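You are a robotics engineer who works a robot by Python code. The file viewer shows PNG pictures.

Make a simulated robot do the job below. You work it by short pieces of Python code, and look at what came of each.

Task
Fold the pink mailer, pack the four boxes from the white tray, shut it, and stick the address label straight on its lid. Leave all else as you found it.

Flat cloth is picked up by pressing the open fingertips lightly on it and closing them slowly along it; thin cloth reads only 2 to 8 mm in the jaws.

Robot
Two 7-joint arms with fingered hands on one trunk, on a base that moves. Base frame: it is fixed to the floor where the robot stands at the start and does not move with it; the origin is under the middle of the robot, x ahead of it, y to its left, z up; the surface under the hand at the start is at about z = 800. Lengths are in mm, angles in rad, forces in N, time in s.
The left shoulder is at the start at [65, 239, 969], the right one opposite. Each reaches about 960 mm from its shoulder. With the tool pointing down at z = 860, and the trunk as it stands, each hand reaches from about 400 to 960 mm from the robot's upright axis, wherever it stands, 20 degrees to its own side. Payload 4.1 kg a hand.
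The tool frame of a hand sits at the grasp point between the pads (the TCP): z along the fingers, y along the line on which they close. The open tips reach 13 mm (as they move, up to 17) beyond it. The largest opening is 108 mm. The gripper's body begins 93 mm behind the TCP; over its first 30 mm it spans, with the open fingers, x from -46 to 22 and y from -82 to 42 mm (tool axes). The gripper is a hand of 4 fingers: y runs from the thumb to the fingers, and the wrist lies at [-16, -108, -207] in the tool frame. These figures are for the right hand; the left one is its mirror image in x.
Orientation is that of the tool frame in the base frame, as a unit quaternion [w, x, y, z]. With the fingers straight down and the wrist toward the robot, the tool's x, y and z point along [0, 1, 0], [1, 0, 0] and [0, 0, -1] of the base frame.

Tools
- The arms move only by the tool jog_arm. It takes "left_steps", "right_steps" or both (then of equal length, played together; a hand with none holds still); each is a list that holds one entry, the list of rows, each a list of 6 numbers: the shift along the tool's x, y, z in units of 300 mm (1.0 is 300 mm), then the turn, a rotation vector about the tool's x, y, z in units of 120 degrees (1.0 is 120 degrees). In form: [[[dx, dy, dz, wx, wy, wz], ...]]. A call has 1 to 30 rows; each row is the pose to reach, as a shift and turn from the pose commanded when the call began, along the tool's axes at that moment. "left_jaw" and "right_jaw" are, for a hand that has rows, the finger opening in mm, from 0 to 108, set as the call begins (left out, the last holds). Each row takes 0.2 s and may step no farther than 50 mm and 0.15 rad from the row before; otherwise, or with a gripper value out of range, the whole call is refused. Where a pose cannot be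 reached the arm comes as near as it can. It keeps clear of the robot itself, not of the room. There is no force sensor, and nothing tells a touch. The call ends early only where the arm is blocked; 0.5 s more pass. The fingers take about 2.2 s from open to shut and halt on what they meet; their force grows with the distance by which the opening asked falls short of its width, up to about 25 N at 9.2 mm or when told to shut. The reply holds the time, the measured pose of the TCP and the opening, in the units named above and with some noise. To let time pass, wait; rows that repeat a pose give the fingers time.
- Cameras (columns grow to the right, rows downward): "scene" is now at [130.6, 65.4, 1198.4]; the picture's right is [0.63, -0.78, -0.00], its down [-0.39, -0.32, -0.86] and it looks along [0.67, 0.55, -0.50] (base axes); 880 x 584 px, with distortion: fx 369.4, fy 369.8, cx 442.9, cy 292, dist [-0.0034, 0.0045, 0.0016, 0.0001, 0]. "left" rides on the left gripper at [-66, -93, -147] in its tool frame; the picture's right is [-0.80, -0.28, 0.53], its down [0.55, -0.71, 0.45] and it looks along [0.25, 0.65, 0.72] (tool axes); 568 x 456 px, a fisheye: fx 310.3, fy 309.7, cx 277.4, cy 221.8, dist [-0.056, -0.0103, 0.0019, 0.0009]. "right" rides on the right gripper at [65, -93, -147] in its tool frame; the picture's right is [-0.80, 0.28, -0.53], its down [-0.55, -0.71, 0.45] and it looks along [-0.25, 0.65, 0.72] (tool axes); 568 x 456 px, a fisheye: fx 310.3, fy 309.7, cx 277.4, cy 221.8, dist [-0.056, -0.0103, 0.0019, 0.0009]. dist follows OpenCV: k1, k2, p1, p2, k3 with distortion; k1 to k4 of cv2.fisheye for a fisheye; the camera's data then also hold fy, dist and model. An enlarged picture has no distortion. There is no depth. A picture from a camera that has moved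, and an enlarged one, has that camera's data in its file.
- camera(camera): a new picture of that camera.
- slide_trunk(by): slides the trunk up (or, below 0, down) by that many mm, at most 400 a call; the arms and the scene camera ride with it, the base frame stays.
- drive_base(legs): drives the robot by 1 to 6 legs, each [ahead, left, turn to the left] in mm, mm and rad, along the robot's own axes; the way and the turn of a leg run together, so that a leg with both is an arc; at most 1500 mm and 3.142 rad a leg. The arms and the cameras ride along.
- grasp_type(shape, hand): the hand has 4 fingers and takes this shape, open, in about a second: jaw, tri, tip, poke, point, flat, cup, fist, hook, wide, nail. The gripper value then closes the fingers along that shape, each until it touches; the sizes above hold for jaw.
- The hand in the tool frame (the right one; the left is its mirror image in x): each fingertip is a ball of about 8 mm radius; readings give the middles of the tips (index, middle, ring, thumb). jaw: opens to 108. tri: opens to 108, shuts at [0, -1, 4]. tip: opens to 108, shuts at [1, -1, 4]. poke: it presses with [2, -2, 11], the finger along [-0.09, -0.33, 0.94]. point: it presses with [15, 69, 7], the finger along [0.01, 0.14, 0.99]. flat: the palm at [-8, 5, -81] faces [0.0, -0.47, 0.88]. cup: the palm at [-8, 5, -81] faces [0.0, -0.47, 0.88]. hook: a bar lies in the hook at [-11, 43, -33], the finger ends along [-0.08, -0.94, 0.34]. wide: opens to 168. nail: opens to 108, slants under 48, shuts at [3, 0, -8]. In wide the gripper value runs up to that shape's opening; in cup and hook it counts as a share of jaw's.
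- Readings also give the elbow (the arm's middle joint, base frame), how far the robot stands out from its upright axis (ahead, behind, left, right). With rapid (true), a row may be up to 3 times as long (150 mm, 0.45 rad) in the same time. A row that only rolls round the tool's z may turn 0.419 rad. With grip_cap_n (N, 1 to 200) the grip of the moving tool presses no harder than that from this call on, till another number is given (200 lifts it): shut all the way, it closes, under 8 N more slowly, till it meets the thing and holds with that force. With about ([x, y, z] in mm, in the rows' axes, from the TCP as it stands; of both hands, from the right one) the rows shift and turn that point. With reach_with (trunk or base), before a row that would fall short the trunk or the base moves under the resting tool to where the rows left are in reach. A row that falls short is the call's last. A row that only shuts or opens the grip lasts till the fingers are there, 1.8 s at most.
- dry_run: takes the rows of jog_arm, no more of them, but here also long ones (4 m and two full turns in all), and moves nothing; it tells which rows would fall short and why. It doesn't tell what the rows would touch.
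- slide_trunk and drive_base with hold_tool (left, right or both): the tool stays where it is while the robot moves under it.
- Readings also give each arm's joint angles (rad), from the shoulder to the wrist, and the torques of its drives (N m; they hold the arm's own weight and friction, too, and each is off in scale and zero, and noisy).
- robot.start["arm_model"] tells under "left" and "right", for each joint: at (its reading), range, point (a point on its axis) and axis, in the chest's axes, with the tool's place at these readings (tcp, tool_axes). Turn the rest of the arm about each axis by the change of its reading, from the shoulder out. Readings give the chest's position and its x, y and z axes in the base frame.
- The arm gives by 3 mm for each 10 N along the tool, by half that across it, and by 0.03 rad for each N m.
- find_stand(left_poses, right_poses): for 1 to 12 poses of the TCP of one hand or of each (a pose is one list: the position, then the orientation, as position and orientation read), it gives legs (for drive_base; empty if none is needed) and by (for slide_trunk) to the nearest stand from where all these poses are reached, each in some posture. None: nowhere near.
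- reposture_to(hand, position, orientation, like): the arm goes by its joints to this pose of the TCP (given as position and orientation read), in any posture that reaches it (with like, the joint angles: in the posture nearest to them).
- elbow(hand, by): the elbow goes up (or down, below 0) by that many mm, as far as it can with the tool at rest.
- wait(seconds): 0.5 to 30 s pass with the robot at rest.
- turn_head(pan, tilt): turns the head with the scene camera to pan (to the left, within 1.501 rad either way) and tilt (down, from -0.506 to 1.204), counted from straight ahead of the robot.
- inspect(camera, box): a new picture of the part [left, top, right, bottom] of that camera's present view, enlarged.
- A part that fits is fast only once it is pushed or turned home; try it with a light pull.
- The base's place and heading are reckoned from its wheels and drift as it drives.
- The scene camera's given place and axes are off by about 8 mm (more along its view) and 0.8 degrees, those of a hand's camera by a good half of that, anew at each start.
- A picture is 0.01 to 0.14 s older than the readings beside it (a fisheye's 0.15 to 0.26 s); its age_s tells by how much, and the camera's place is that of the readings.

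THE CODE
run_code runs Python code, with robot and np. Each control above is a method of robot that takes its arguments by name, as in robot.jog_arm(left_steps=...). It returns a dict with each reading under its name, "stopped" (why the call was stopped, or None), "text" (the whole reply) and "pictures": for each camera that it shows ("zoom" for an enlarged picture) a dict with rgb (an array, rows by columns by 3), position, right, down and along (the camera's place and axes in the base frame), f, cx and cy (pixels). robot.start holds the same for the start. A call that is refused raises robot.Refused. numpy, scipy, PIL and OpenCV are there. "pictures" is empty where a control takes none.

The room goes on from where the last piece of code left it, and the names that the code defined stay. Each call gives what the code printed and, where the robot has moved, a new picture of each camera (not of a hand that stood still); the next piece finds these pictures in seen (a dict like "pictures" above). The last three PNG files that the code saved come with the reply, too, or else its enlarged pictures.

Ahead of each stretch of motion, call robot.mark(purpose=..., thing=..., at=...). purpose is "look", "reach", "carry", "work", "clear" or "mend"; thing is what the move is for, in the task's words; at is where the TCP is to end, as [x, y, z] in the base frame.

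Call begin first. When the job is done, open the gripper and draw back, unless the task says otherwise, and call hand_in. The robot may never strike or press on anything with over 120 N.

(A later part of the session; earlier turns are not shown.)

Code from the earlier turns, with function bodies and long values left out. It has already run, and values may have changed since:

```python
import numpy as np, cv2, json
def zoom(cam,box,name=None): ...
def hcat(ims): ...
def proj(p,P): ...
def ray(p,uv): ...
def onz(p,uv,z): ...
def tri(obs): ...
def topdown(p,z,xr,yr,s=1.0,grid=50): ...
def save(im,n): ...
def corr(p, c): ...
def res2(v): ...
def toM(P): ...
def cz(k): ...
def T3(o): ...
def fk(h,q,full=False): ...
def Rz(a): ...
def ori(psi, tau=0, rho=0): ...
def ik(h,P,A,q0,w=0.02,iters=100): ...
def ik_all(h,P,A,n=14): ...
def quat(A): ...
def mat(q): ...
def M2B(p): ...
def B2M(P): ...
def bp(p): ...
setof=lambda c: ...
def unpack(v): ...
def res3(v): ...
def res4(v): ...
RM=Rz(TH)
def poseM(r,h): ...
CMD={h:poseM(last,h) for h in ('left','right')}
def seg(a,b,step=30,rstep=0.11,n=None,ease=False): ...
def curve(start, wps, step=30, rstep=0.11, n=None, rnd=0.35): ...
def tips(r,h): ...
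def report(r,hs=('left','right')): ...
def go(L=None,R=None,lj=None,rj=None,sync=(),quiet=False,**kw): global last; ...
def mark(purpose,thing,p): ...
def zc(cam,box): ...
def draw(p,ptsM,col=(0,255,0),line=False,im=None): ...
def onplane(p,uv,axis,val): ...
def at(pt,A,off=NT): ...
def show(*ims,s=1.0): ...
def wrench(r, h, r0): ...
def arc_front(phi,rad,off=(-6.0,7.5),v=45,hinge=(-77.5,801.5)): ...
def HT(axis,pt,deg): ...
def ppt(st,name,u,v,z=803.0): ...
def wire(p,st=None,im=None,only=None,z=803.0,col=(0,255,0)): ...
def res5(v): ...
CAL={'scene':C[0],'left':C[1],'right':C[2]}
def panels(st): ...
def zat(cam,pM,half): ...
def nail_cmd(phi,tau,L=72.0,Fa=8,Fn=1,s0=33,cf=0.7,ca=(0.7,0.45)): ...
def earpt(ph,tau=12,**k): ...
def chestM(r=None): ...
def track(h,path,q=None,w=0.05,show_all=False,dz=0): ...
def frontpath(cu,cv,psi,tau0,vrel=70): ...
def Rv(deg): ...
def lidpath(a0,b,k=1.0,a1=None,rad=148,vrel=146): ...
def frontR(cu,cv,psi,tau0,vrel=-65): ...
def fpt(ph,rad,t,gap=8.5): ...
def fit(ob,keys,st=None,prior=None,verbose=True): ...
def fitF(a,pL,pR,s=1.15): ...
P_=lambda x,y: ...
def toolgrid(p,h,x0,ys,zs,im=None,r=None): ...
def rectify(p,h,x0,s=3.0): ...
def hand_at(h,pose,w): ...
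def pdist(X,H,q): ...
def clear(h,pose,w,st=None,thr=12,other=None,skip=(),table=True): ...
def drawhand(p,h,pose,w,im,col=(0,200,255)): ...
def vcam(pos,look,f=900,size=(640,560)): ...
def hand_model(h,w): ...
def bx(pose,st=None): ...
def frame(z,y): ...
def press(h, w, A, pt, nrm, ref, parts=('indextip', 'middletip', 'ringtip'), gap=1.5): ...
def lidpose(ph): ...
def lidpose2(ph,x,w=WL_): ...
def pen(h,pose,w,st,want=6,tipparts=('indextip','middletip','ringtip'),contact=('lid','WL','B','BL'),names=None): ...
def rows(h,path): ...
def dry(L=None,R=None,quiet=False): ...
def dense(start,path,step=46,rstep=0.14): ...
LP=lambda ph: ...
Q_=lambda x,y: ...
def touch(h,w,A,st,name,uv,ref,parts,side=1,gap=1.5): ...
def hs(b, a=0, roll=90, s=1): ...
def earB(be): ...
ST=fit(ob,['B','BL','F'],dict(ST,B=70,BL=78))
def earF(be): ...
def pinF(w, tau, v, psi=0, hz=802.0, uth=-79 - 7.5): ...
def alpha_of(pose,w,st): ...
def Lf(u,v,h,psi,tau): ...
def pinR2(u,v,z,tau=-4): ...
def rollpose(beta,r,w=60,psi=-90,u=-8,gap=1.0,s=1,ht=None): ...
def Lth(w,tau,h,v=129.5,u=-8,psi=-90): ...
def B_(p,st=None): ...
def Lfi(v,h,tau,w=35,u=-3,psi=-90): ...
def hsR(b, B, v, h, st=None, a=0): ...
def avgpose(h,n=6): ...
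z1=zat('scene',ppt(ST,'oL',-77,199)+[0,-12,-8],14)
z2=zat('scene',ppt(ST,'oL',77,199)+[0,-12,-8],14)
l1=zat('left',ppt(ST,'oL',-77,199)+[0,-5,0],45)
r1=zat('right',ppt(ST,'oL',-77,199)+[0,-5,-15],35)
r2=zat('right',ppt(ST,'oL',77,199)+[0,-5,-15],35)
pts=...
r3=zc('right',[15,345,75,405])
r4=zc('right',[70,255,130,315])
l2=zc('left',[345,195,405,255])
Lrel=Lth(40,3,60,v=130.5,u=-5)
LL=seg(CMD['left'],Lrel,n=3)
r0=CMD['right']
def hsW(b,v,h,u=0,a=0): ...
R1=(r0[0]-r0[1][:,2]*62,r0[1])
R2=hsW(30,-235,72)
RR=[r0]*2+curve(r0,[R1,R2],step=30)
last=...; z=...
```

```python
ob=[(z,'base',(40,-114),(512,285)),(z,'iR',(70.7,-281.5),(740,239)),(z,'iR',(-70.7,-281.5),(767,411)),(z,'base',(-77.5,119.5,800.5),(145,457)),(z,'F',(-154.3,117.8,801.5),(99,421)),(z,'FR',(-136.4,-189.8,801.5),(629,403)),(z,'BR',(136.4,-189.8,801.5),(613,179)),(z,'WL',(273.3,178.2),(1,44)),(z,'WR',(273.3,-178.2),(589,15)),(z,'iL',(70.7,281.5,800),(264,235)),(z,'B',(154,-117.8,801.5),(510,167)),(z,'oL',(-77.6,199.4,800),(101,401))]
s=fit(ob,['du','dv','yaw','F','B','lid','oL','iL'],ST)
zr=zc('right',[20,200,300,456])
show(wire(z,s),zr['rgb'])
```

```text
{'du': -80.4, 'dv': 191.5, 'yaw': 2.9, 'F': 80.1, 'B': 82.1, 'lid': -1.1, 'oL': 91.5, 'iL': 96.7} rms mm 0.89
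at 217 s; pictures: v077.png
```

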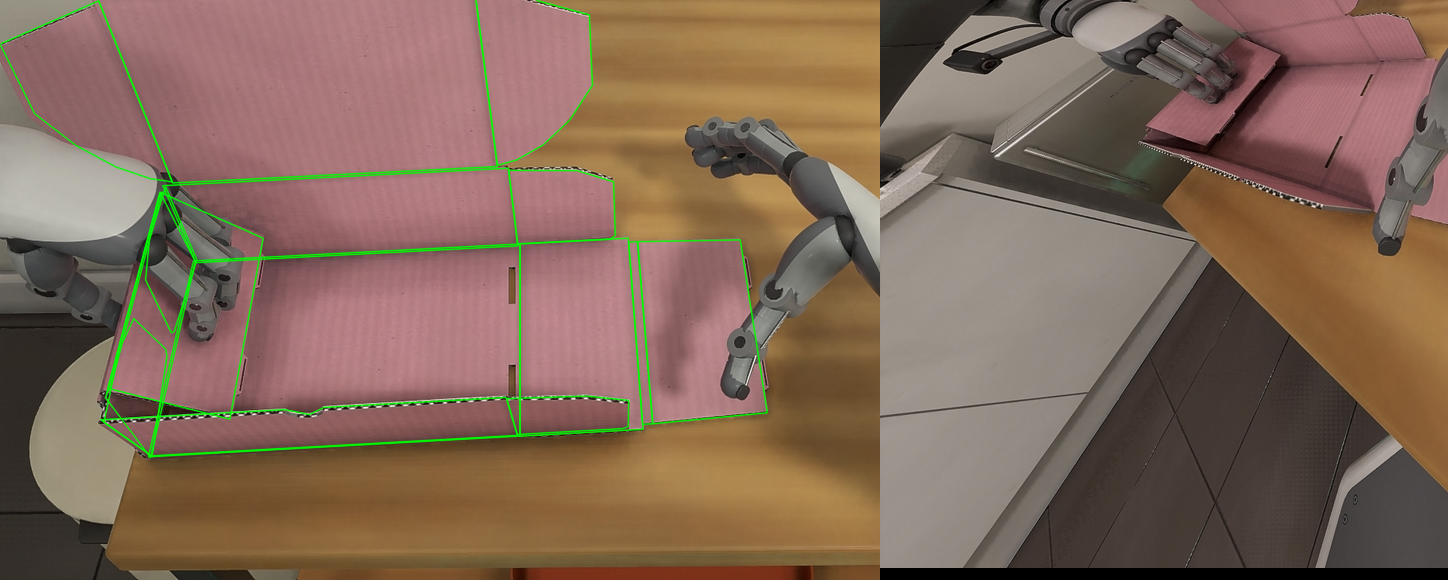

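```python
ST.update(s); ST.update(sL=36,iL=96)
zr=corr(robot.camera(camera='right')['pictures']['right'],CAL['right'])
p,A=poseM(last,'right'); T=lambda X:A.T@(B2M(X)-p)
for k,a,b in (('tip',(737,386),(240,420)),('IP',(742,342),(245,382)),('MCP',(775,296),(277,327))):
    X,res=tri([(z,a),(zr,b)]); print(k,T(X).round(0),np.round(res,1))
def onx(pic,uv,x):
    o=T(pic['position']); d=T(pic['position']+ray(pic,uv))-o; return (o+d*(x-o[0])/d[0]).round(0)
for k,a,x in (('itip',(693,135),9),('DIP',(713,126),17),('PIP',(745,127),18),('MCP',(792,163),18)): print(k,onx(z,a,x))
r=robot.dry_run(right_steps=[[[0,0,0,0,0,0]]]); print([k for k in r.keys()])
r=robot.camera(camera='scene'); print([k for k in r.keys()])
z2=zat('scene',p,45); show(z2['rgb'])
```

```text
tip [ -7. -91. -17.] [2.2 2.2]
IP [  4. -73. -29.] [0.6 0.6]
MCP [ 12. -54. -57.] [1.7 1.7]
itip [  9.  92. -18.]
DIP [ 17.  85. -36.]
PIP [ 18.  72. -59.]
MCP [ 18.  28. -84.]
['stopped', 'text', 'every row is in reach', 'right fingertips at the last pose, as now bent (base frame)', 'pictures']
['stopped', 'text', 'taken', 'pictures']
at 217 s; pictures: scene, v078.png
```

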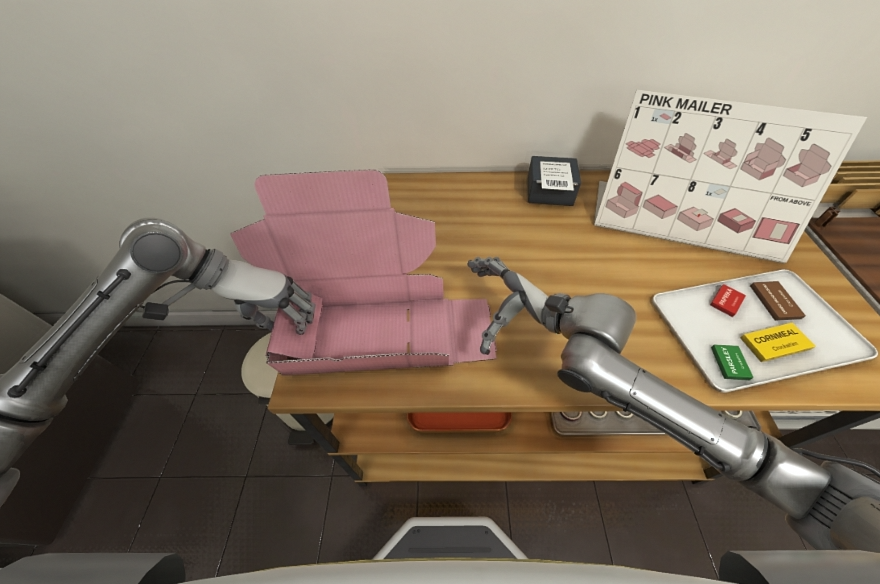

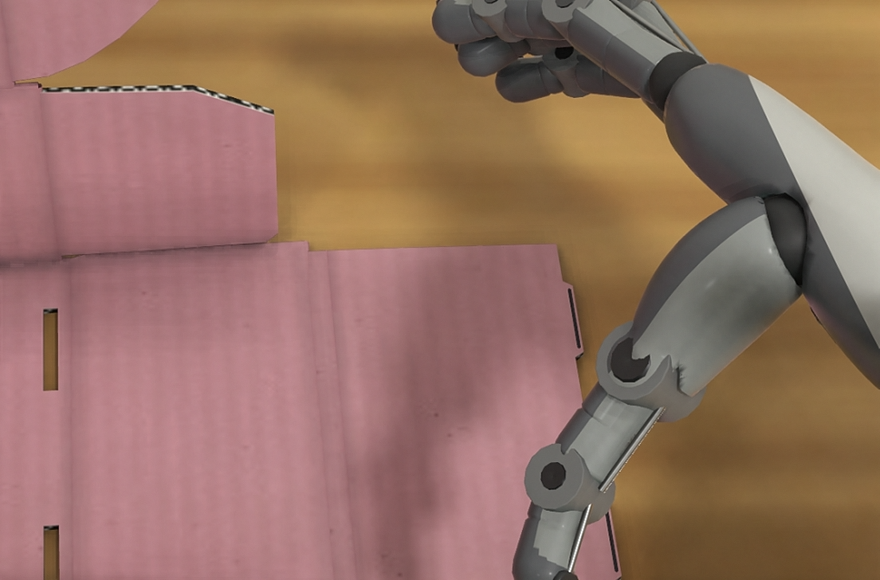

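```python
THW=np.array([-9.6,-90,-15.])
def wp(a,u,v,h,b=30):
    A=Rz(np.radians(-a))@frame([0,np.cos(np.radians(b)),-np.sin(np.radians(b))],[1,0,0]); return bx(at([u,v,801.5+h],A,THW))
W1=wp(20,-108,-205,46); W2=wp(20,-104,-179,42); W3=wp(12,-76,-177,42); W4=wp(0,-76,-180,42); W5=wp(0,-88,-181,42)
for P in (W1,W2,W3,W4,W5): print(B_(P[0]).round(0),'idx',B_(P[0]+P[1]@[8,91,-18]).round(0),'mid',B_(P[0]+P[1]@[-9,88,-15]).round(0),'ring',B_(P[0]+P[1]@[-27,88,-18]).round(0))
RR=curve(CMD['right'],[W1,W2,W3,W4,W5],step=18,rstep=0.1); print(len(RR))
for P in RR: print('   th',B_(P[0]+P[1]@THW).round(0),'idx',B_(P[0]+P[1]@[8,91,-18]).round(0))
if dry(R=RR):
    mark('work','pink mailer (right ears)',W5[0])
    go(R=RR,rj=168,quiet=True)
    W6=(W5[0]+Rz(np.radians(ST['yaw']))@[-2,-4,0],W5[1])
    go(R=seg(W5,W6,n=4),rj=116)
    print([B_(t).round(1) for t in tips(last,'right')])
    s=dict(ST); s.update(F=90,B=90,FR=25,BR=25)
    z=zat('scene',np.array([-70,160,850.]),100); show(wire(z,s))
```

```text
[ -17. -219.  848.] idx [  64. -261.  864.] mid [  59. -266.  848.] ring [  55. -276.  834.]
[ -13. -193.  844.] idx [  68. -235.  860.] mid [  63. -240.  844.] ring [  59. -250.  830.]
[  16. -178.  844.] idx [ 102. -209.  860.] mid [  98. -214.  844.] ring [  96. -225.  830.]
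[  14. -162.  844.] idx [ 105. -174.  860.] mid [ 102. -180.  844.] ring [ 102. -191.  830.]
[   2. -163.  844.] idx [  93. -175.  860.] mid [  90. -181.  844.] ring [  90. -192.  830.]
11
   th [ -92. -244.  869.] idx [  89. -248.  885.]
   th [ -96. -234.  863.] idx [  84. -251.  880.]
   th [-101. -223.  857.] idx [  77. -255.  874.]
   th [-106. -210.  851.] idx [  69. -258.  867.]
   th [-106. -191.  845.] idx [  66. -247.  862.]
   th [ -99. -179.  844.] idx [  75. -230.  860.]
   th [ -84. -178.  844.] idx [  93. -216.  860.]
   th [ -77. -178.  844.] idx [ 103. -201.  860.]
   th [ -76. -179.  844.] idx [ 104. -187.  860.]
   th [ -78. -180.  844.] idx [ 103. -175.  860.]
   th [ -88. -181.  844.] idx [  93. -175.  860.]
every row is in reach
time: 220.7 | right joints allow a turn about the tool's z of: [2.094, -6.283] | stopped: None
  right pos [-71.3  25.3 843.9] err [ 0.8  0.8 -0.4] [-0.1 -0.1 -0.2] w 141.9 q [ 0.2   0.49 -0.83  2.    0.35 -0.58  1.38] tq [9.4, 1.99, 5.9, 11.32, -1.02, 1.75, -0.04]
     tips tool [[8.8, 77.9, -8.8], [-9.7, 75.0, -4.1], [-28.2, 74.1, -6.6], [-8.8, -74.2, -4.0]] idx [  6.7  25.7 856.1] thumb [-145.    14.   838.2]
[array([  78.7, -170. ,  856.1]), array([  75.8, -175.2,  837.7]), array([  74.9, -186.6,  823. ]), array([ -73.4, -174. ,  838.2])]
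at 221 s; pictures: scene, right, v079.png
```

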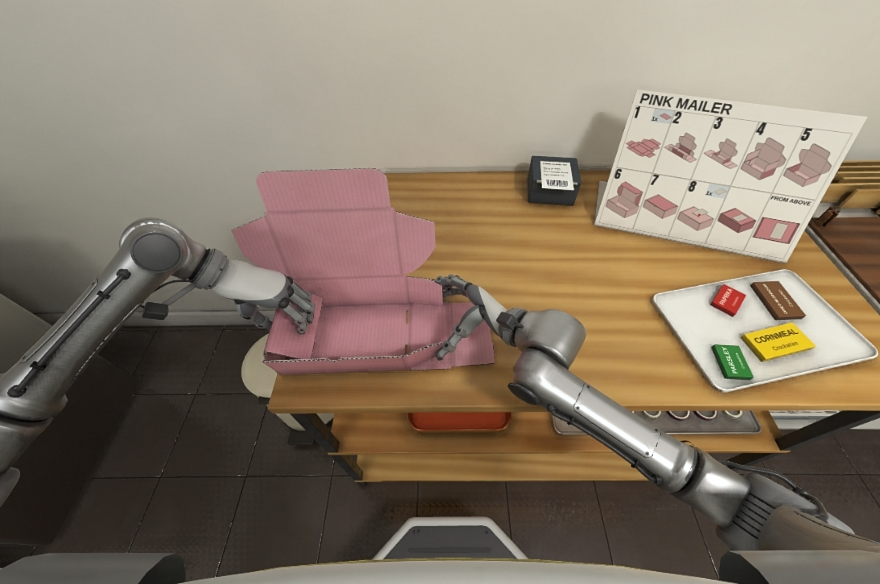

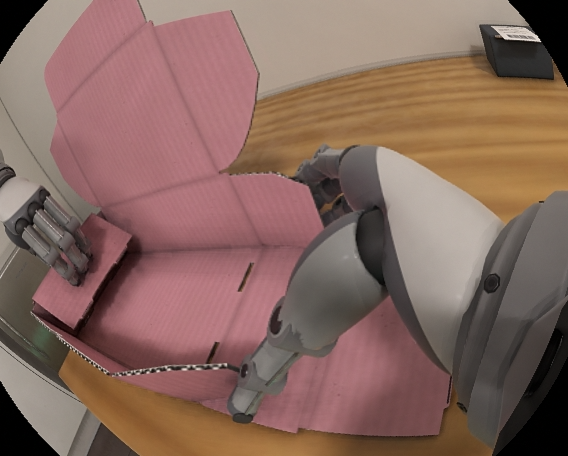

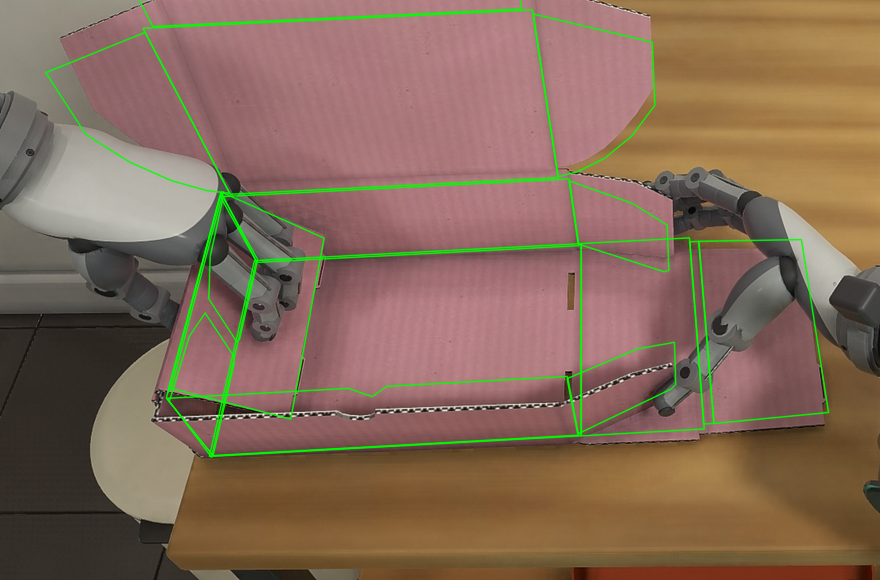

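```python
c0=CMD['left']; ev=Rz(np.radians(ST['yaw']))[:,1]
L1=Lth(40,14,64,v=134,u=-5)
LL=seg(c0,L1,n=3)
mark('mend','pink mailer (left side wall)',L1[0])
go(LL); report(last,('right',))
print([B_(t).round(1) for t in tips(last,'left')]);print([B_(t).round(1) for t in tips(last,'right')])
s=dict(ST); s.update(F=90,B=90,FR=25,BR=25,iL=80)
z=zat('scene',np.array([-70,160,850.]),100); l1=zat('left',ppt(ST,'oL',-77,199)+[0,-5,0],60); show(wire(z,s),l1['rgb'])
```

```text
time: 221.9 | left joints allow a turn about the tool's z of: [2.618, -2.443] | stopped: None
  left pos [-99.4 296.1 874.5] err [ 1.4 -2.1 -0.7] [-0.  -0.2  0. ] w 38.3 q [ 0.2   0.89 -0.12  1.95  1.73 -1.42 -1.  ] tq [17.54, 14.86, 11.31, 4.86, 0.04, 0.66, 0.39]
     tips tool [[-8.5, 27.3, 4.0], [9.6, 28.1, 3.8], [27.4, 21.2, -0.2], [2.3, -29.5, 3.2]] idx [-106.5  268.2  877.2] thumb [-98.4 324.  864.3]
time: 221.9 | left joints allow a turn about the tool's z of: [2.618, -2.443] | stopped: None
  right pos [-71.3  25.7 843.8] err [ 0.7  1.2 -0.5] [-0.1 -0.1 -0.3] w 117.0 q [ 0.2   0.49 -0.82  2.    0.34 -0.58  1.38] tq [9.9, 3.12, 5.87, 11.04, -0.94, 1.97, -0.03]
     tips tool [[9.7, 63.8, 1.6], [-8.7, 61.1, 2.8], [-27.4, 62.7, -0.2], [-7.5, -56.9, 1.7]] idx [ -7.9  34.8 851.5] thumb [-128.    20.8  836.4]
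[array([-22.2,  77.9, 877.2]), array([ -4.1,  77.2, 877.7]), array([ 13.7,  84.9, 879.9]), array([-11.3, 133.2, 864.3])]
[array([  64.6, -160.2,  851.5]), array([  61.9, -168.3,  835. ]), array([  63.4, -180.3,  820.3]), array([ -56.1, -168.1,  836.4])]
at 222 s; pictures: scene, right, left, v080.png
```

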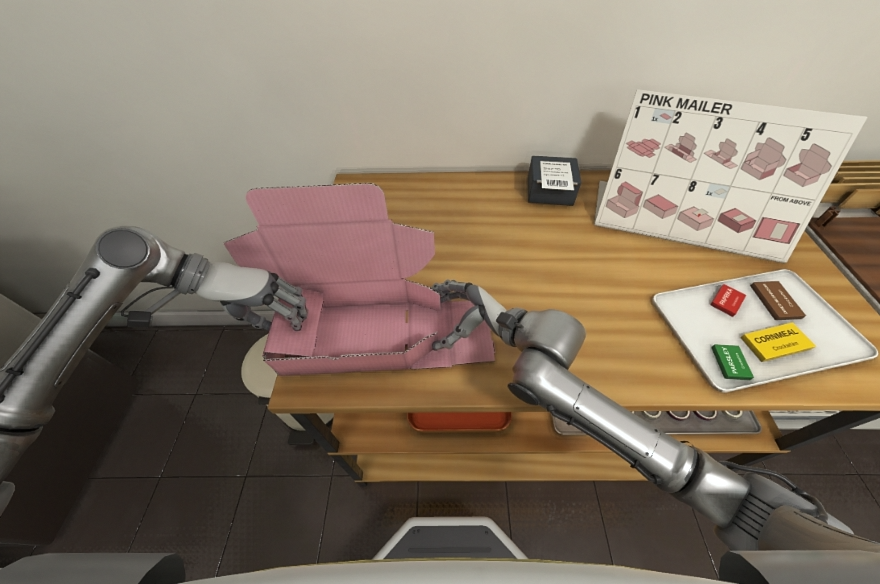

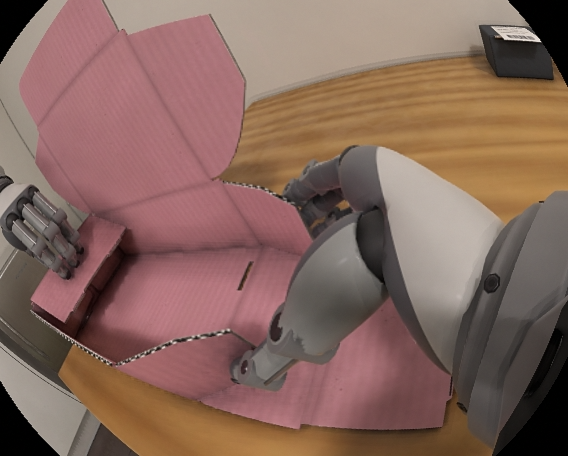

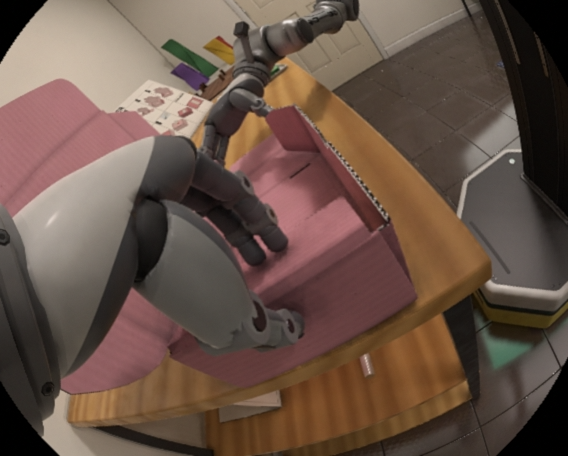

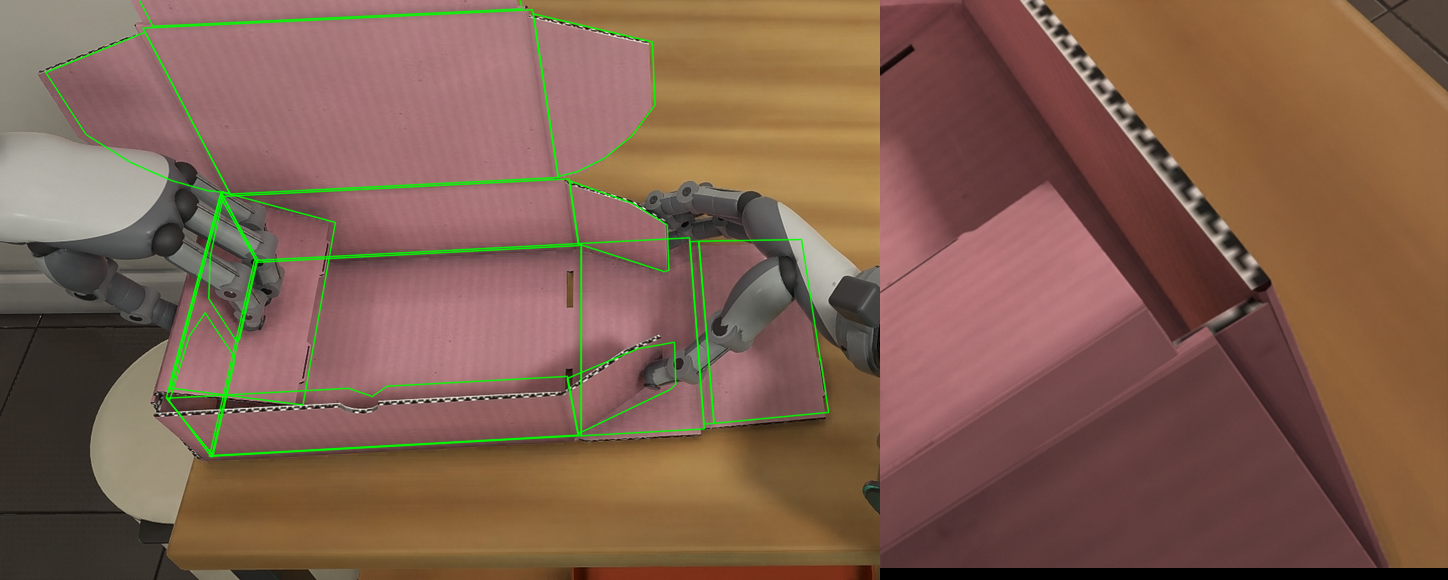

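```python
ob=[(z,'base',(40,-114),(570,289)),(z,'iR',(70.7,-281.5),(800,240)),(z,'iR',(-70.7,-281.5),(826,417)),(z,'base',(-77.5,119.5,800.5),(203,460)),(z,'F',(-154.3,117.8,801.5),(156,414)),(z,'F',(-154.3,-117.8,801.5),(566,392)),(z,'FR',(-136.4,-189.8,801.5),(660,336)),(z,'BR',(136.4,-189.8,801.5),(665,221)),(z,'WL',(273.3,178.2),(39,73)),(z,'WR',(273.3,-178.2),(650,42)),(z,'B',(154,-117.8,801.5),(567,181)),(z,'oL',(-77.6,199.4,800),(153,401))]
s=fit(ob,['du','dv','yaw','F','B','lid','oL','FR','BR'],s)
zl=corr(robot.camera(camera='left')['pictures']['left'],CAL['left'])
ob2=[(l1,'F',(-154.3,117.8,800),(390,287)),(l1,'oL',(-77.6,199.4,800),(328,328))]
print(B_(B2M(onplane(l1,(390,287),M2B(ppt(s,'F',-154,117.8)),RM@Rz(np.radians(s['yaw']))[:,2])),s).round(1), B_(B2M(onplane(l1,(328,328),M2B(ppt(s,'oL',-77,199.4)),RM@Rz(np.radians(s['yaw']))[:,2])),s).round(1))
show(wire(z,s))
```

```text
{'du': -82.9, 'dv': 193.6, 'yaw': 2.8, 'F': 85.1, 'B': 90.3, 'lid': -2.3, 'oL': 90.4, 'FR': 35.9, 'BR': 21.6} rms mm 0.88
Traceback (most recent call last):
  File "code111", line 5, in <module>
    print(B_(B2M(onplane(l1,(390,287),M2B(ppt(s,'F',-154,117.8)),RM@Rz(np.radians(s['yaw']))[:,2])),s).round(1), B_(B2M(onplane(l1,(328,328),M2B(ppt(s,'oL',-77,199.4)),RM@Rz(np.radians(s['yaw']))[:,2])),s).round(1))
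                 ~~~~~~~^^^^^^^^^^^^^^^^^^^^^^^^^^^^^^^^^^^^^^^^^^^^^^^^^^^^^^^^^^^^^^^^^^^^^^^^^^
  File "code24", line 11, in onplane
    d=RM.T@ray(p,uv); c0=B2M(p['position']); return c0+d*(val-c0[axis])/d[axis]
                                                              ~~^^^^^^
IndexError: arrays used as indices must be of integer (or boolean) type
at 223 s; pictures: none, as the robot has not moved
```

```python
ST.update(s); Rb=Rz(np.radians(ST['yaw']))
r0=CMD['right']
RR=[(r0[0]+Rb@np.array(d),r0[1]) for d in ([-2,2,6],[-4,6,13],[-4,8,18],[-1,8,17],[1,8,16.5])]
L1=Lth(40,8,44,v=131,u=-5)
LL=[CMD['left']]*4+seg(CMD['left'],L1,n=4)
mark('work','pink mailer (left side wall)',Lth(9,0,38,v=129.2,u=-5)[0])
go(LL,RR)
print([B_(t).round(1) for t in tips(last,'left')]);print([B_(t).round(1) for t in tips(last,'right')])
e=(poseM(last,'left')[0]-CMD['left'][0])[2]
if e<5:
    pd=[Lth(32,6,42,v=131,u=-5),Lth(23,4,40,v=131,u=-5),Lth(15,2,39,v=130.5,u=-5),Lth(9,0,38,v=129.8,u=-5),Lth(9,0,38,v=129.5,u=-5)]
    r=go(pd,lj=0,grip_cap_n=14); print([B_(t).round(1) for t in tips(last,'left')])
s=dict(ST); s.update(F=90,B=90,FR=45,BR=30,iL=90,sL=90,oL=90)
z=zat('scene',np.array([-70,160,850.]),100); zr=zat('right',np.array([-80,300,830.]),55); show(z['rgb'],zr['rgb'])
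```

```text
time: 224.7 | left joints allow a turn about the tool's z of: [2.793, -2.793] | right joints allow a turn about the tool's z of: [2.094, -6.283] | stopped: None
  left pos [-104.1  295.3  853.1] err [-1.1 -1.2  0.7] [ 0.2 -0.1 -0.1] w 38.5 q [ 0.21  0.89 -0.19  1.98  1.61 -1.41 -0.96] tq [15.02, 14.46, 10.17, 5.05, 0.02, 0.51, 0.41]
     tips tool [[-8.5, 27.3, 4.0], [9.7, 27.4, 2.9], [27.4, 21.2, -0.2], [2.3, -29.5, 3.2]] idx [-111.3  267.3  852.8] thumb [-103.2  324.1  845.9]
  right pos [-70.7  32.3 860.5] err [ 0.7 -0.2 -0.3] [-0.1 -0.1 -0.3] w 90.1 q [ 0.22  0.48 -0.82  2.03  0.34 -0.63  1.4 ] tq [9.77, 1.48, 5.65, 11.46, -0.99, 2.15, 0.06]
     tips tool [[8.9, 53.6, 4.5], [-8.6, 49.3, 3.6], [-26.4, 47.4, 0.1], [-6.6, -54.5, 3.4]] idx [-17.5  43.1 866. ] thumb [-125.1   29.5  853. ]
[array([-24.7,  75. , 852.8]), array([ -6.5,  75. , 854. ]), array([ 11.2,  81.6, 856.2]), array([-13.8, 131.4, 845.9])]
[array([  57.9, -153.6,  866. ]), array([  53.5, -163.2,  851.3]), array([  51.6, -175.1,  837.7]), array([ -50.3, -161.9,  853. ])]
time: 226.1 | left joints allow a turn about the tool's z of: [2.967, -2.967] | stopped: None
  left pos [-103.5  310.2  842.7] err [0.2 0.5 0.2] [0.  0.2 0.3] w 22.3 q [ 0.23  0.92 -0.26  2.01  1.5  -1.43 -0.89] tq [16.94, 13.31, 11.13, 5.31, 0.1, 0.91, 0.45]
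     tips tool [[-8.1, 14.3, 3.2], [10.1, 15.6, 3.0], [28.7, 17.5, -0.9], [-1.2, -12.4, 0.0]] idx [-110.8  295.5  839.5] thumb [-105.4  322.5  842.7]
[array([-22.8, 103.1, 839.5]), array([ -4.6, 101.9, 839.6]), array([ 14. , 100.1, 843.5]), array([-16. , 129.8, 842.7])]
at 226 s; pictures: scene, right, left, v081.png
```

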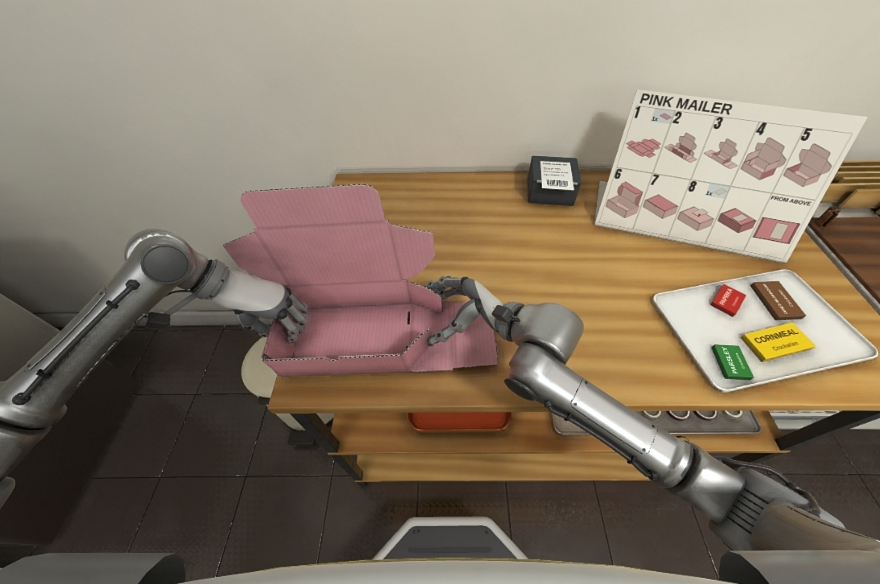

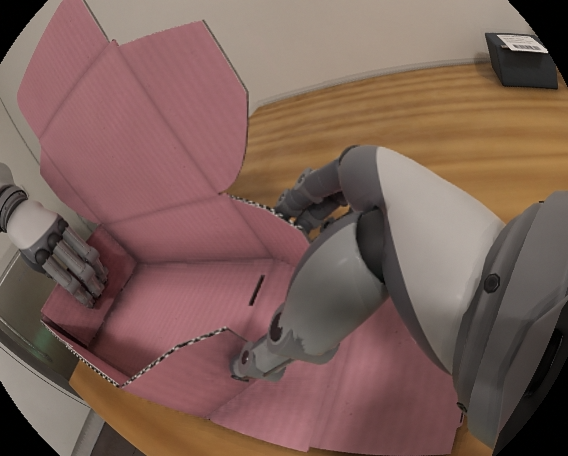

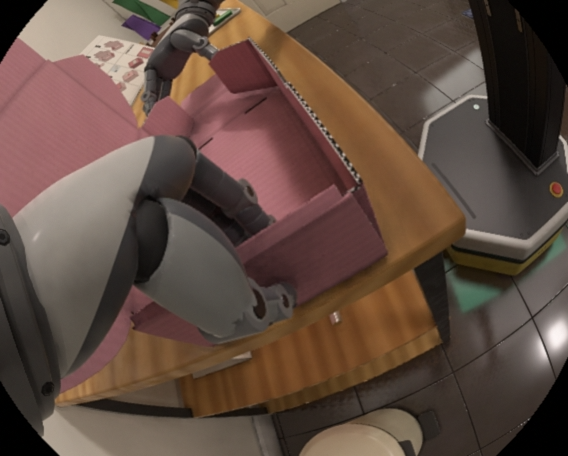

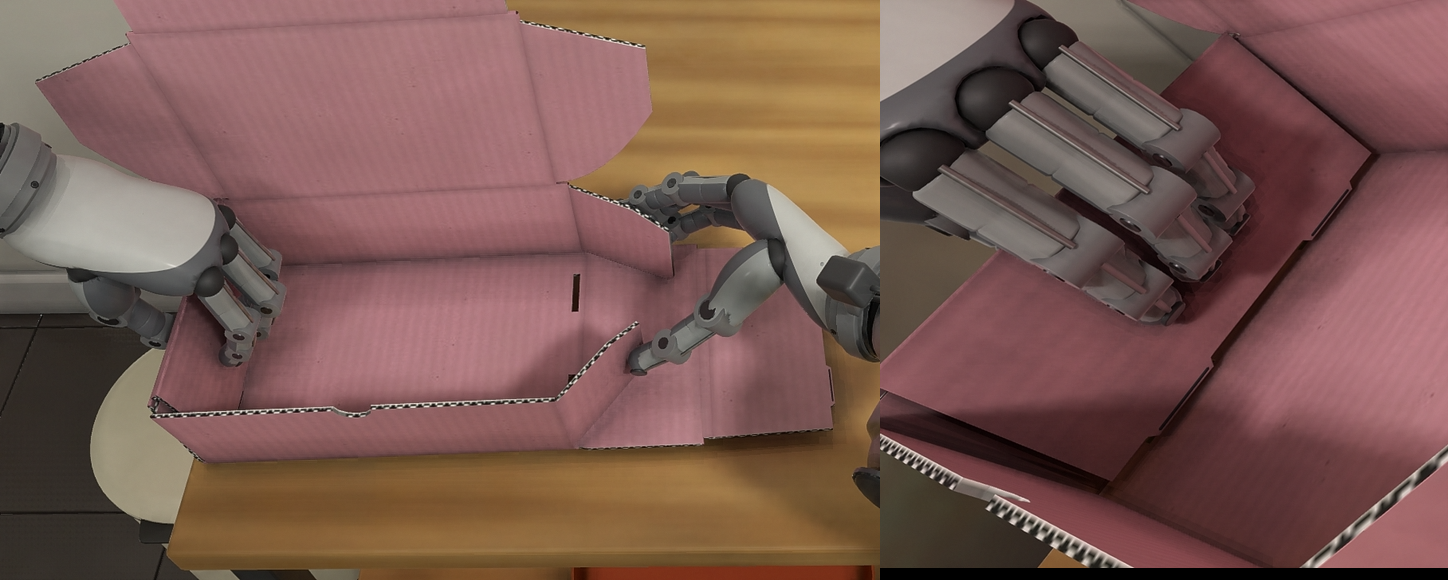

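```python
c0=CMD['left']; r0=CMD['right']
LL=[c0,c0,(c0[0]+[0,0,-3],c0[1]),(c0[0]+[0,0,-7],c0[1]),(c0[0]+[0,0,-10],c0[1])]
mark('work','pink mailer (left tabs)',LL[-1][0])
r=go(LL,lj=0,grip_cap_n=200); print(r['text'][-400:]); print([B_(t).round(1) for t in tips(last,'left')]); report(last,('right',))
z=zat('scene',np.array([-80,290,830.]),45); zr=zat('right',np.array([-80,300,815.]),45); show(z['rgb'],zr['rgb'])
```

```text
time: 227.7 | left joints allow a turn about the tool's z of: [2.967, -2.967] | stopped: None
  left pos [-103.1  308.1  839.8] err [ 0.7 -1.6  7.3] [ 0.1 -0.1  0.2] w 13.2 q [ 0.23  0.91 -0.26  2.    1.5  -1.43 -0.9 ] tq [10.19, 11.22, 4.47, 1.61, -0.48, 0.27, 0.07]
     tips tool [[-8.7, 10.2, 3.0], [10.3, 12.3, 1.2], [28.6, 13.9, -0.8], [-1.5, -8.4, 1.2]] idx [-111.2  297.5  836.8] thumb [-105.   316.4  838.6]
9, 2.13, 0.04]
right_elbow: [317.6, -41.5, 897.8]
left joints allow a turn about the tool's z of: [2.967, -2.967]
trunk travel left (down, up): [-743.0, 197.0]
robot x, y, heading: [-9.7, 233.6, 0.433]
stands out: [605.0, 289.0, 617.0, 469.0]
chest position: [-6.1, 239.5, 1235.7]
chest axes: [[0.9079, 0.4192, -0.0013], [-0.4192, 0.9079, -0.0002], [0.0011, 0.0007, 1.0]]
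head pan, tilt: [0.0, 0.901]
[array([-23.1, 105.1, 836.8]), array([ -4.1, 103.1, 838.6]), array([ 14.2, 101.5, 840.6]), array([-15.9, 123.7, 838.6])]
time: 227.7 | left joints allow a turn about the tool's z of: [2.967, -2.967] | stopped: None
  right pos [-71.4  31.7 860.8] err [ 0.  -0.8 -0. ] [-0.1 -0.1 -0.2] w 90.1 q [ 0.22  0.48 -0.82  2.03  0.34 -0.63  1.4 ] tq [10.93, 1.11, 5.22, 11.54, -0.9, 2.13, 0.04]
     tips tool [[8.9, 53.6, 4.5], [-8.6, 49.3, 3.6], [-26.4, 47.4, 0.1], [-6.6, -54.5, 3.4]] idx [-18.2  42.6 866.3] thumb [-125.8   28.9  853.3]
at 228 s; pictures: scene, left, v082.png
```

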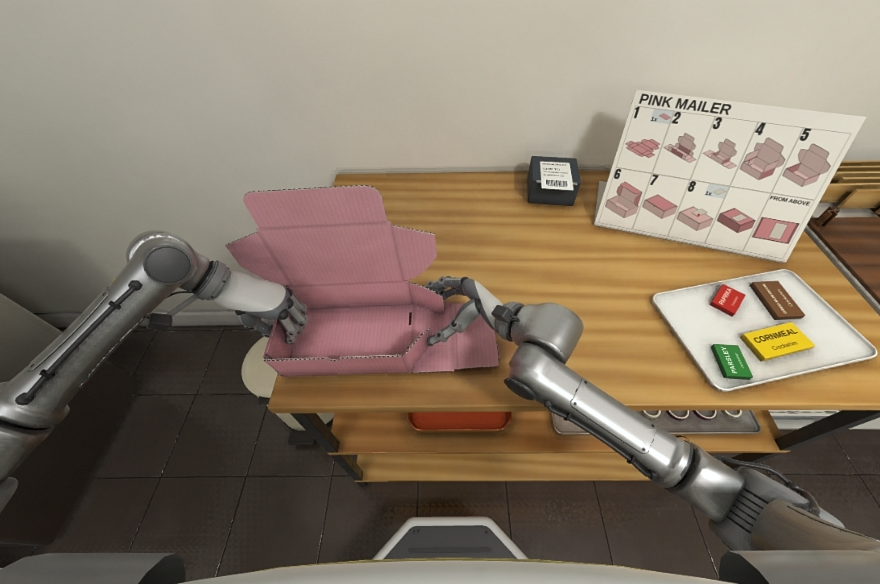

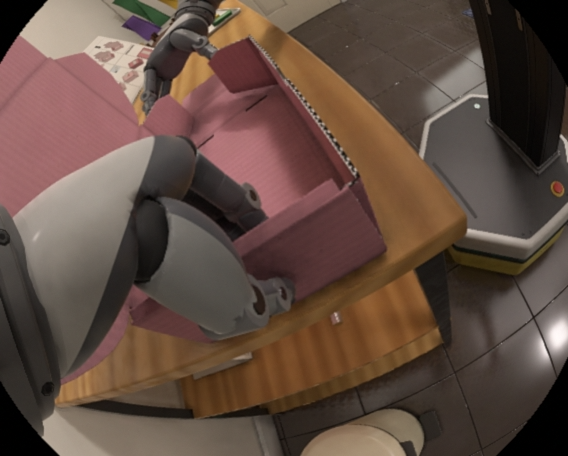

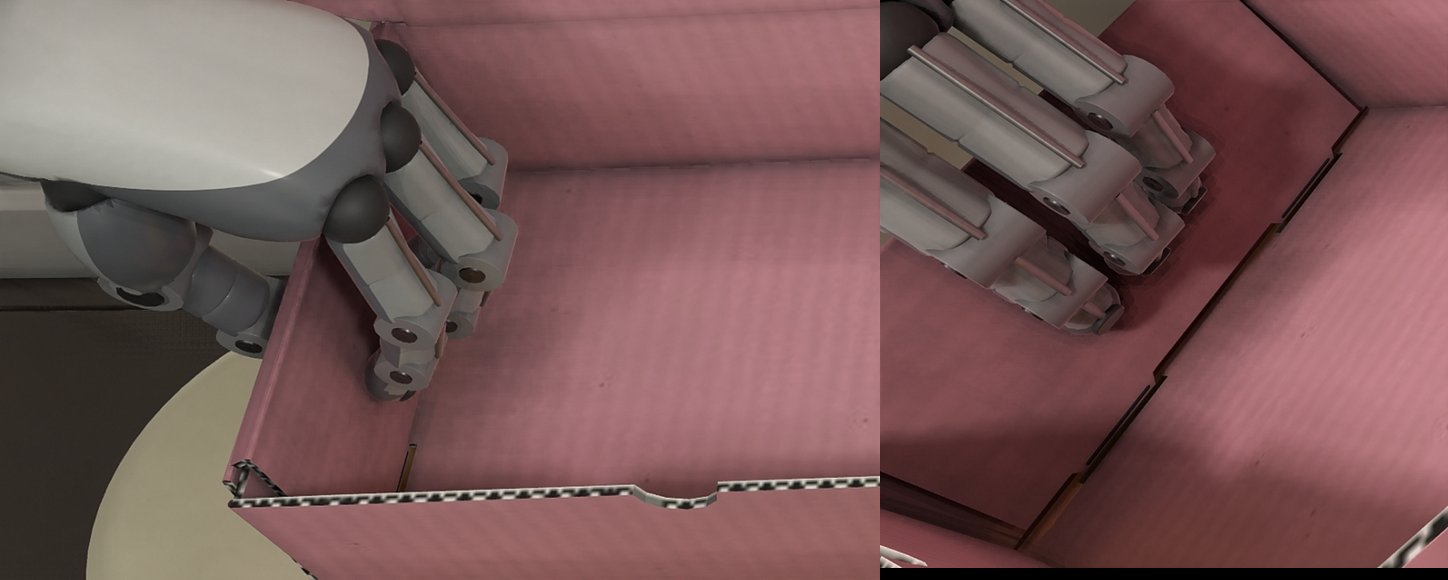

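```python
z=zat('scene',np.array([-70,160,850.]),100)
show(wire(z,s))
def ear_angle(h,pose,w,name,st):
    n,X,R=hand_at(h,pose,w)
    for a in np.arange(150,20,-1.0):
        s_=dict(st); s_[name]=a; H,q=panels(s_)[name]; d=pdist(X,H,q)-R
        if d.min()<0: return float(a),n[int(np.argmin(d))]
st=dict(ST); st.update(F=87,B=88,oL=90,sL=45,iL=135)
for w in (56,44):
  for b in (30,38):
    for u in (-6,0):
      for v in (-90,-80):
        P=hsW(b,v,46,u=u); print(w,b,u,v,ear_angle('right',P,w,'FR',st),ear_angle('right',P,w,'BR',st),clear('right',P,w,st,skip=('FR','BR')))
```

```text
56 30 -6 -90 (138.0, 'thumbtip') (134.0, 'indextip') {}
56 30 -6 -80 (145.0, 'thumbtip') (141.0, 'index') {}
56 30 0 -90 (133.0, 'thumbtip') (139.0, 'indextip') {}
56 30 0 -80 (140.0, 'thumbtip') (146.0, 'index') {'B': 'middle 12'}
56 38 -6 -90 (137.0, 'thumbtip') (135.0, 'indextip') {}
56 38 -6 -80 (145.0, 'thumbtip') (142.0, 'index') {}
56 38 0 -90 (132.0, 'thumbtip') (140.0, 'index') {}
56 38 0 -80 (140.0, 'thumbtip') (148.0, 'index') {'B': 'middle 11'}
44 30 -6 -90 (133.0, 'thumbtip') (130.0, 'indextip') {}
44 30 -6 -80 (140.0, 'thumbtip') (137.0, 'index') {}
44 30 0 -90 (129.0, 'thumbtip') (134.0, 'indextip') {}
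44 30 0 -80 (136.0, 'thumbtip') (142.0, 'index') {}
44 38 -6 -90 (133.0, 'thumbtip') (131.0, 'indextip') {}
44 38 -6 -80 (140.0, 'thumbtip') (139.0, 'index') {}
44 38 0 -90 (129.0, 'thumbtip') (136.0, 'index') {}
44 38 0 -80 (136.0, 'thumbtip') (144.0, 'index') {}
at 228 s; pictures: v083.png
```

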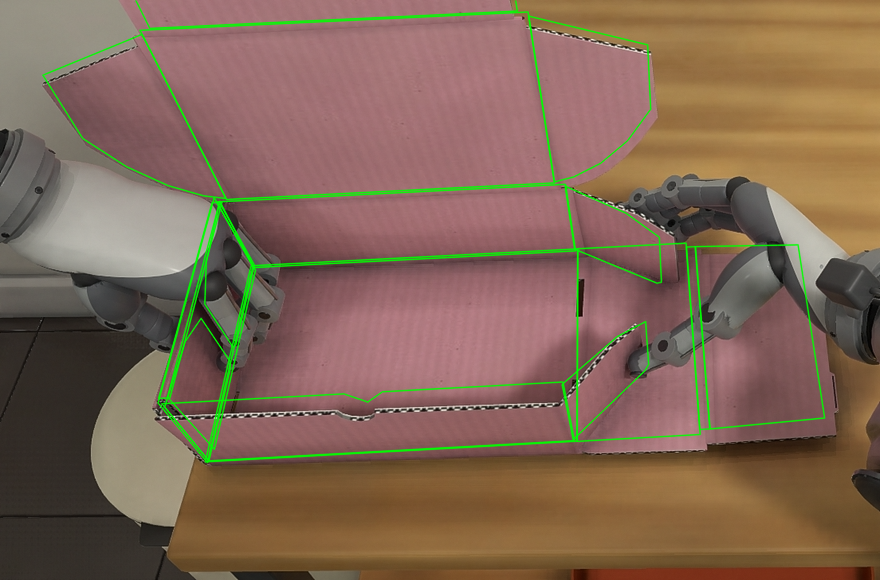

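```python
if '_pan2' not in globals(): _pan2=panels
def panels(st):
    P=_pan2(st); ro=st.get('roll',0); pi=st.get('pitch',0)
    if not ro and not pi: return P
    G=P['base'][0]; K=G@HT([-1,0,0],[0,119.5 if ro>=0 else -119.5,800],ro)@HT([0,1,0],[77.5 if pi>=0 else -77.5,0,800],pi)@np.linalg.inv(G)
    return {n:(K@H,q) for n,(H,q) in P.items()}
ST.update(roll=0,pitch=0)
ob=[(z,'base',(40,-114),(581,298)),(z,'oR',(-77.6,-199.4),(707,450)),(z,'iR',(-70.7,-281.5),(835,435)),(z,'base',(-77.5,119.5,800.5),(204,461)),(z,'F',(-154.3,117.8,801.5),(158,417)),(z,'F',(-154.3,-117.8,801.5),(560,404)),(z,'FR',(-136.4,-189.8,801.5),(638,323)),(z,'BR',(136.4,-189.8,801.5),(674,236)),(z,'BR',(80.5,-188.5),(678,282)),(z,'WL',(273.3,178.2),(43,84)),(z,'WR',(273.3,-178.2),(651,52)),(z,'B',(154,-117.8,801.5),(570,190)),(z,'base',(-77.5,-119.5,801.5),(583,452))]
s=dict(ST); s.update(roll=3,sL=45,iL=135,oL=90)
s=fit(ob,['du','dv','yaw','roll','F','B','lid','FR','BR'],s)
show(wire(z,s))
```

```text
{'du': -89.8, 'dv': 186.7, 'yaw': 0.2, 'roll': 2.5, 'F': 85.8, 'B': 92.4, 'lid': -3.3, 'FR': 53.9, 'BR': 22.8} rms mm 1.34
at 228 s; pictures: v084.png
```

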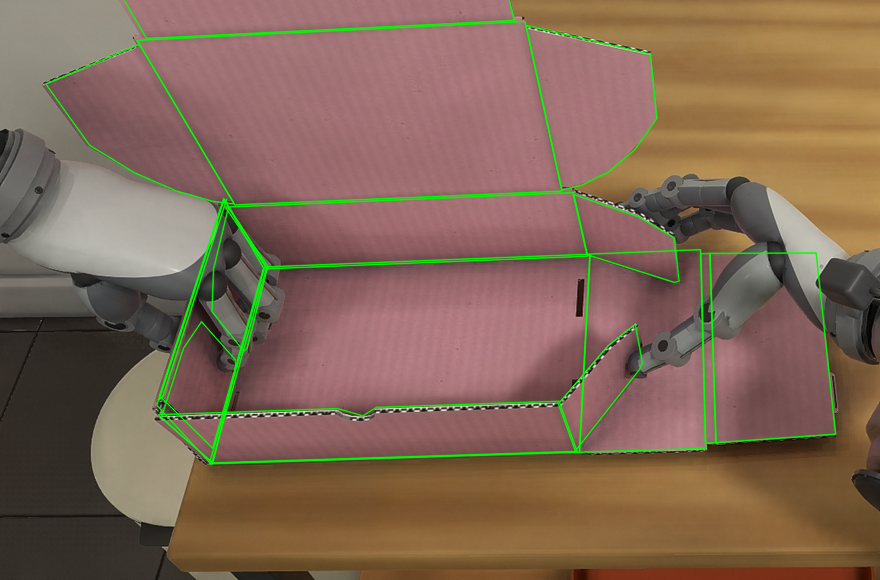

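```python
ST.update(s); ST['dv']=187.5
print(B_(CMD['right'][0]))
Re=hsW(33,-87,56,u=-3)
RR=curve(CMD['right'],[hsW(31,-146,58,u=0),hsW(32,-118,57,u=-3),Re],step=14)
print(len(RR),clear('right',Re,56,dict(ST,FR=137,BR=137),other=(CMD['left'],10)))
mark('work','pink mailer (right ears)',Re[0])
go(R=RR,rj=56); print([B_(t).round(1) for t in tips(last,'right')])
z=zat('scene',np.array([-70,160,850.]),100); show(wire(z,dict(ST,FR=137,BR=137)),corr(robot.camera(camera='left')['pictures']['left'],CAL['left'])['rgb'])
```

```text
[  18.0024095  -155.01545897  860.81384388]
7 {'FR': 'thumbtip 1', 'BR': 'indextip -3'}
time: 229.6 | right joints allow a turn about the tool's z of: [1.047, -5.76] | stopped: None
  right pos [-92.  101.2 858.4] err [0.6 0.7 0.9] [-0.1  0.2 -0.2] w 43.1 q [ 0.18  0.27 -0.87  2.    0.1  -0.78  1.44] tq [8.9, -3.84, 3.46, 11.9, -1.09, 1.93, 0.02]
     tips tool [[8.2, 27.0, 3.9], [-9.2, 31.7, 3.3], [-27.6, 36.5, -0.4], [-0.8, -18.5, 1.4]] idx [-65.  108.9 863.1] thumb [-110.5  101.9  857. ]
[array([ 24.7, -78.7, 863.1]), array([ 29.3, -88.7, 848.8]), array([  34. , -101.9,  835.4]), array([-20.9, -85.5, 857. ])]
at 230 s; pictures: scene, right, v085.png
```

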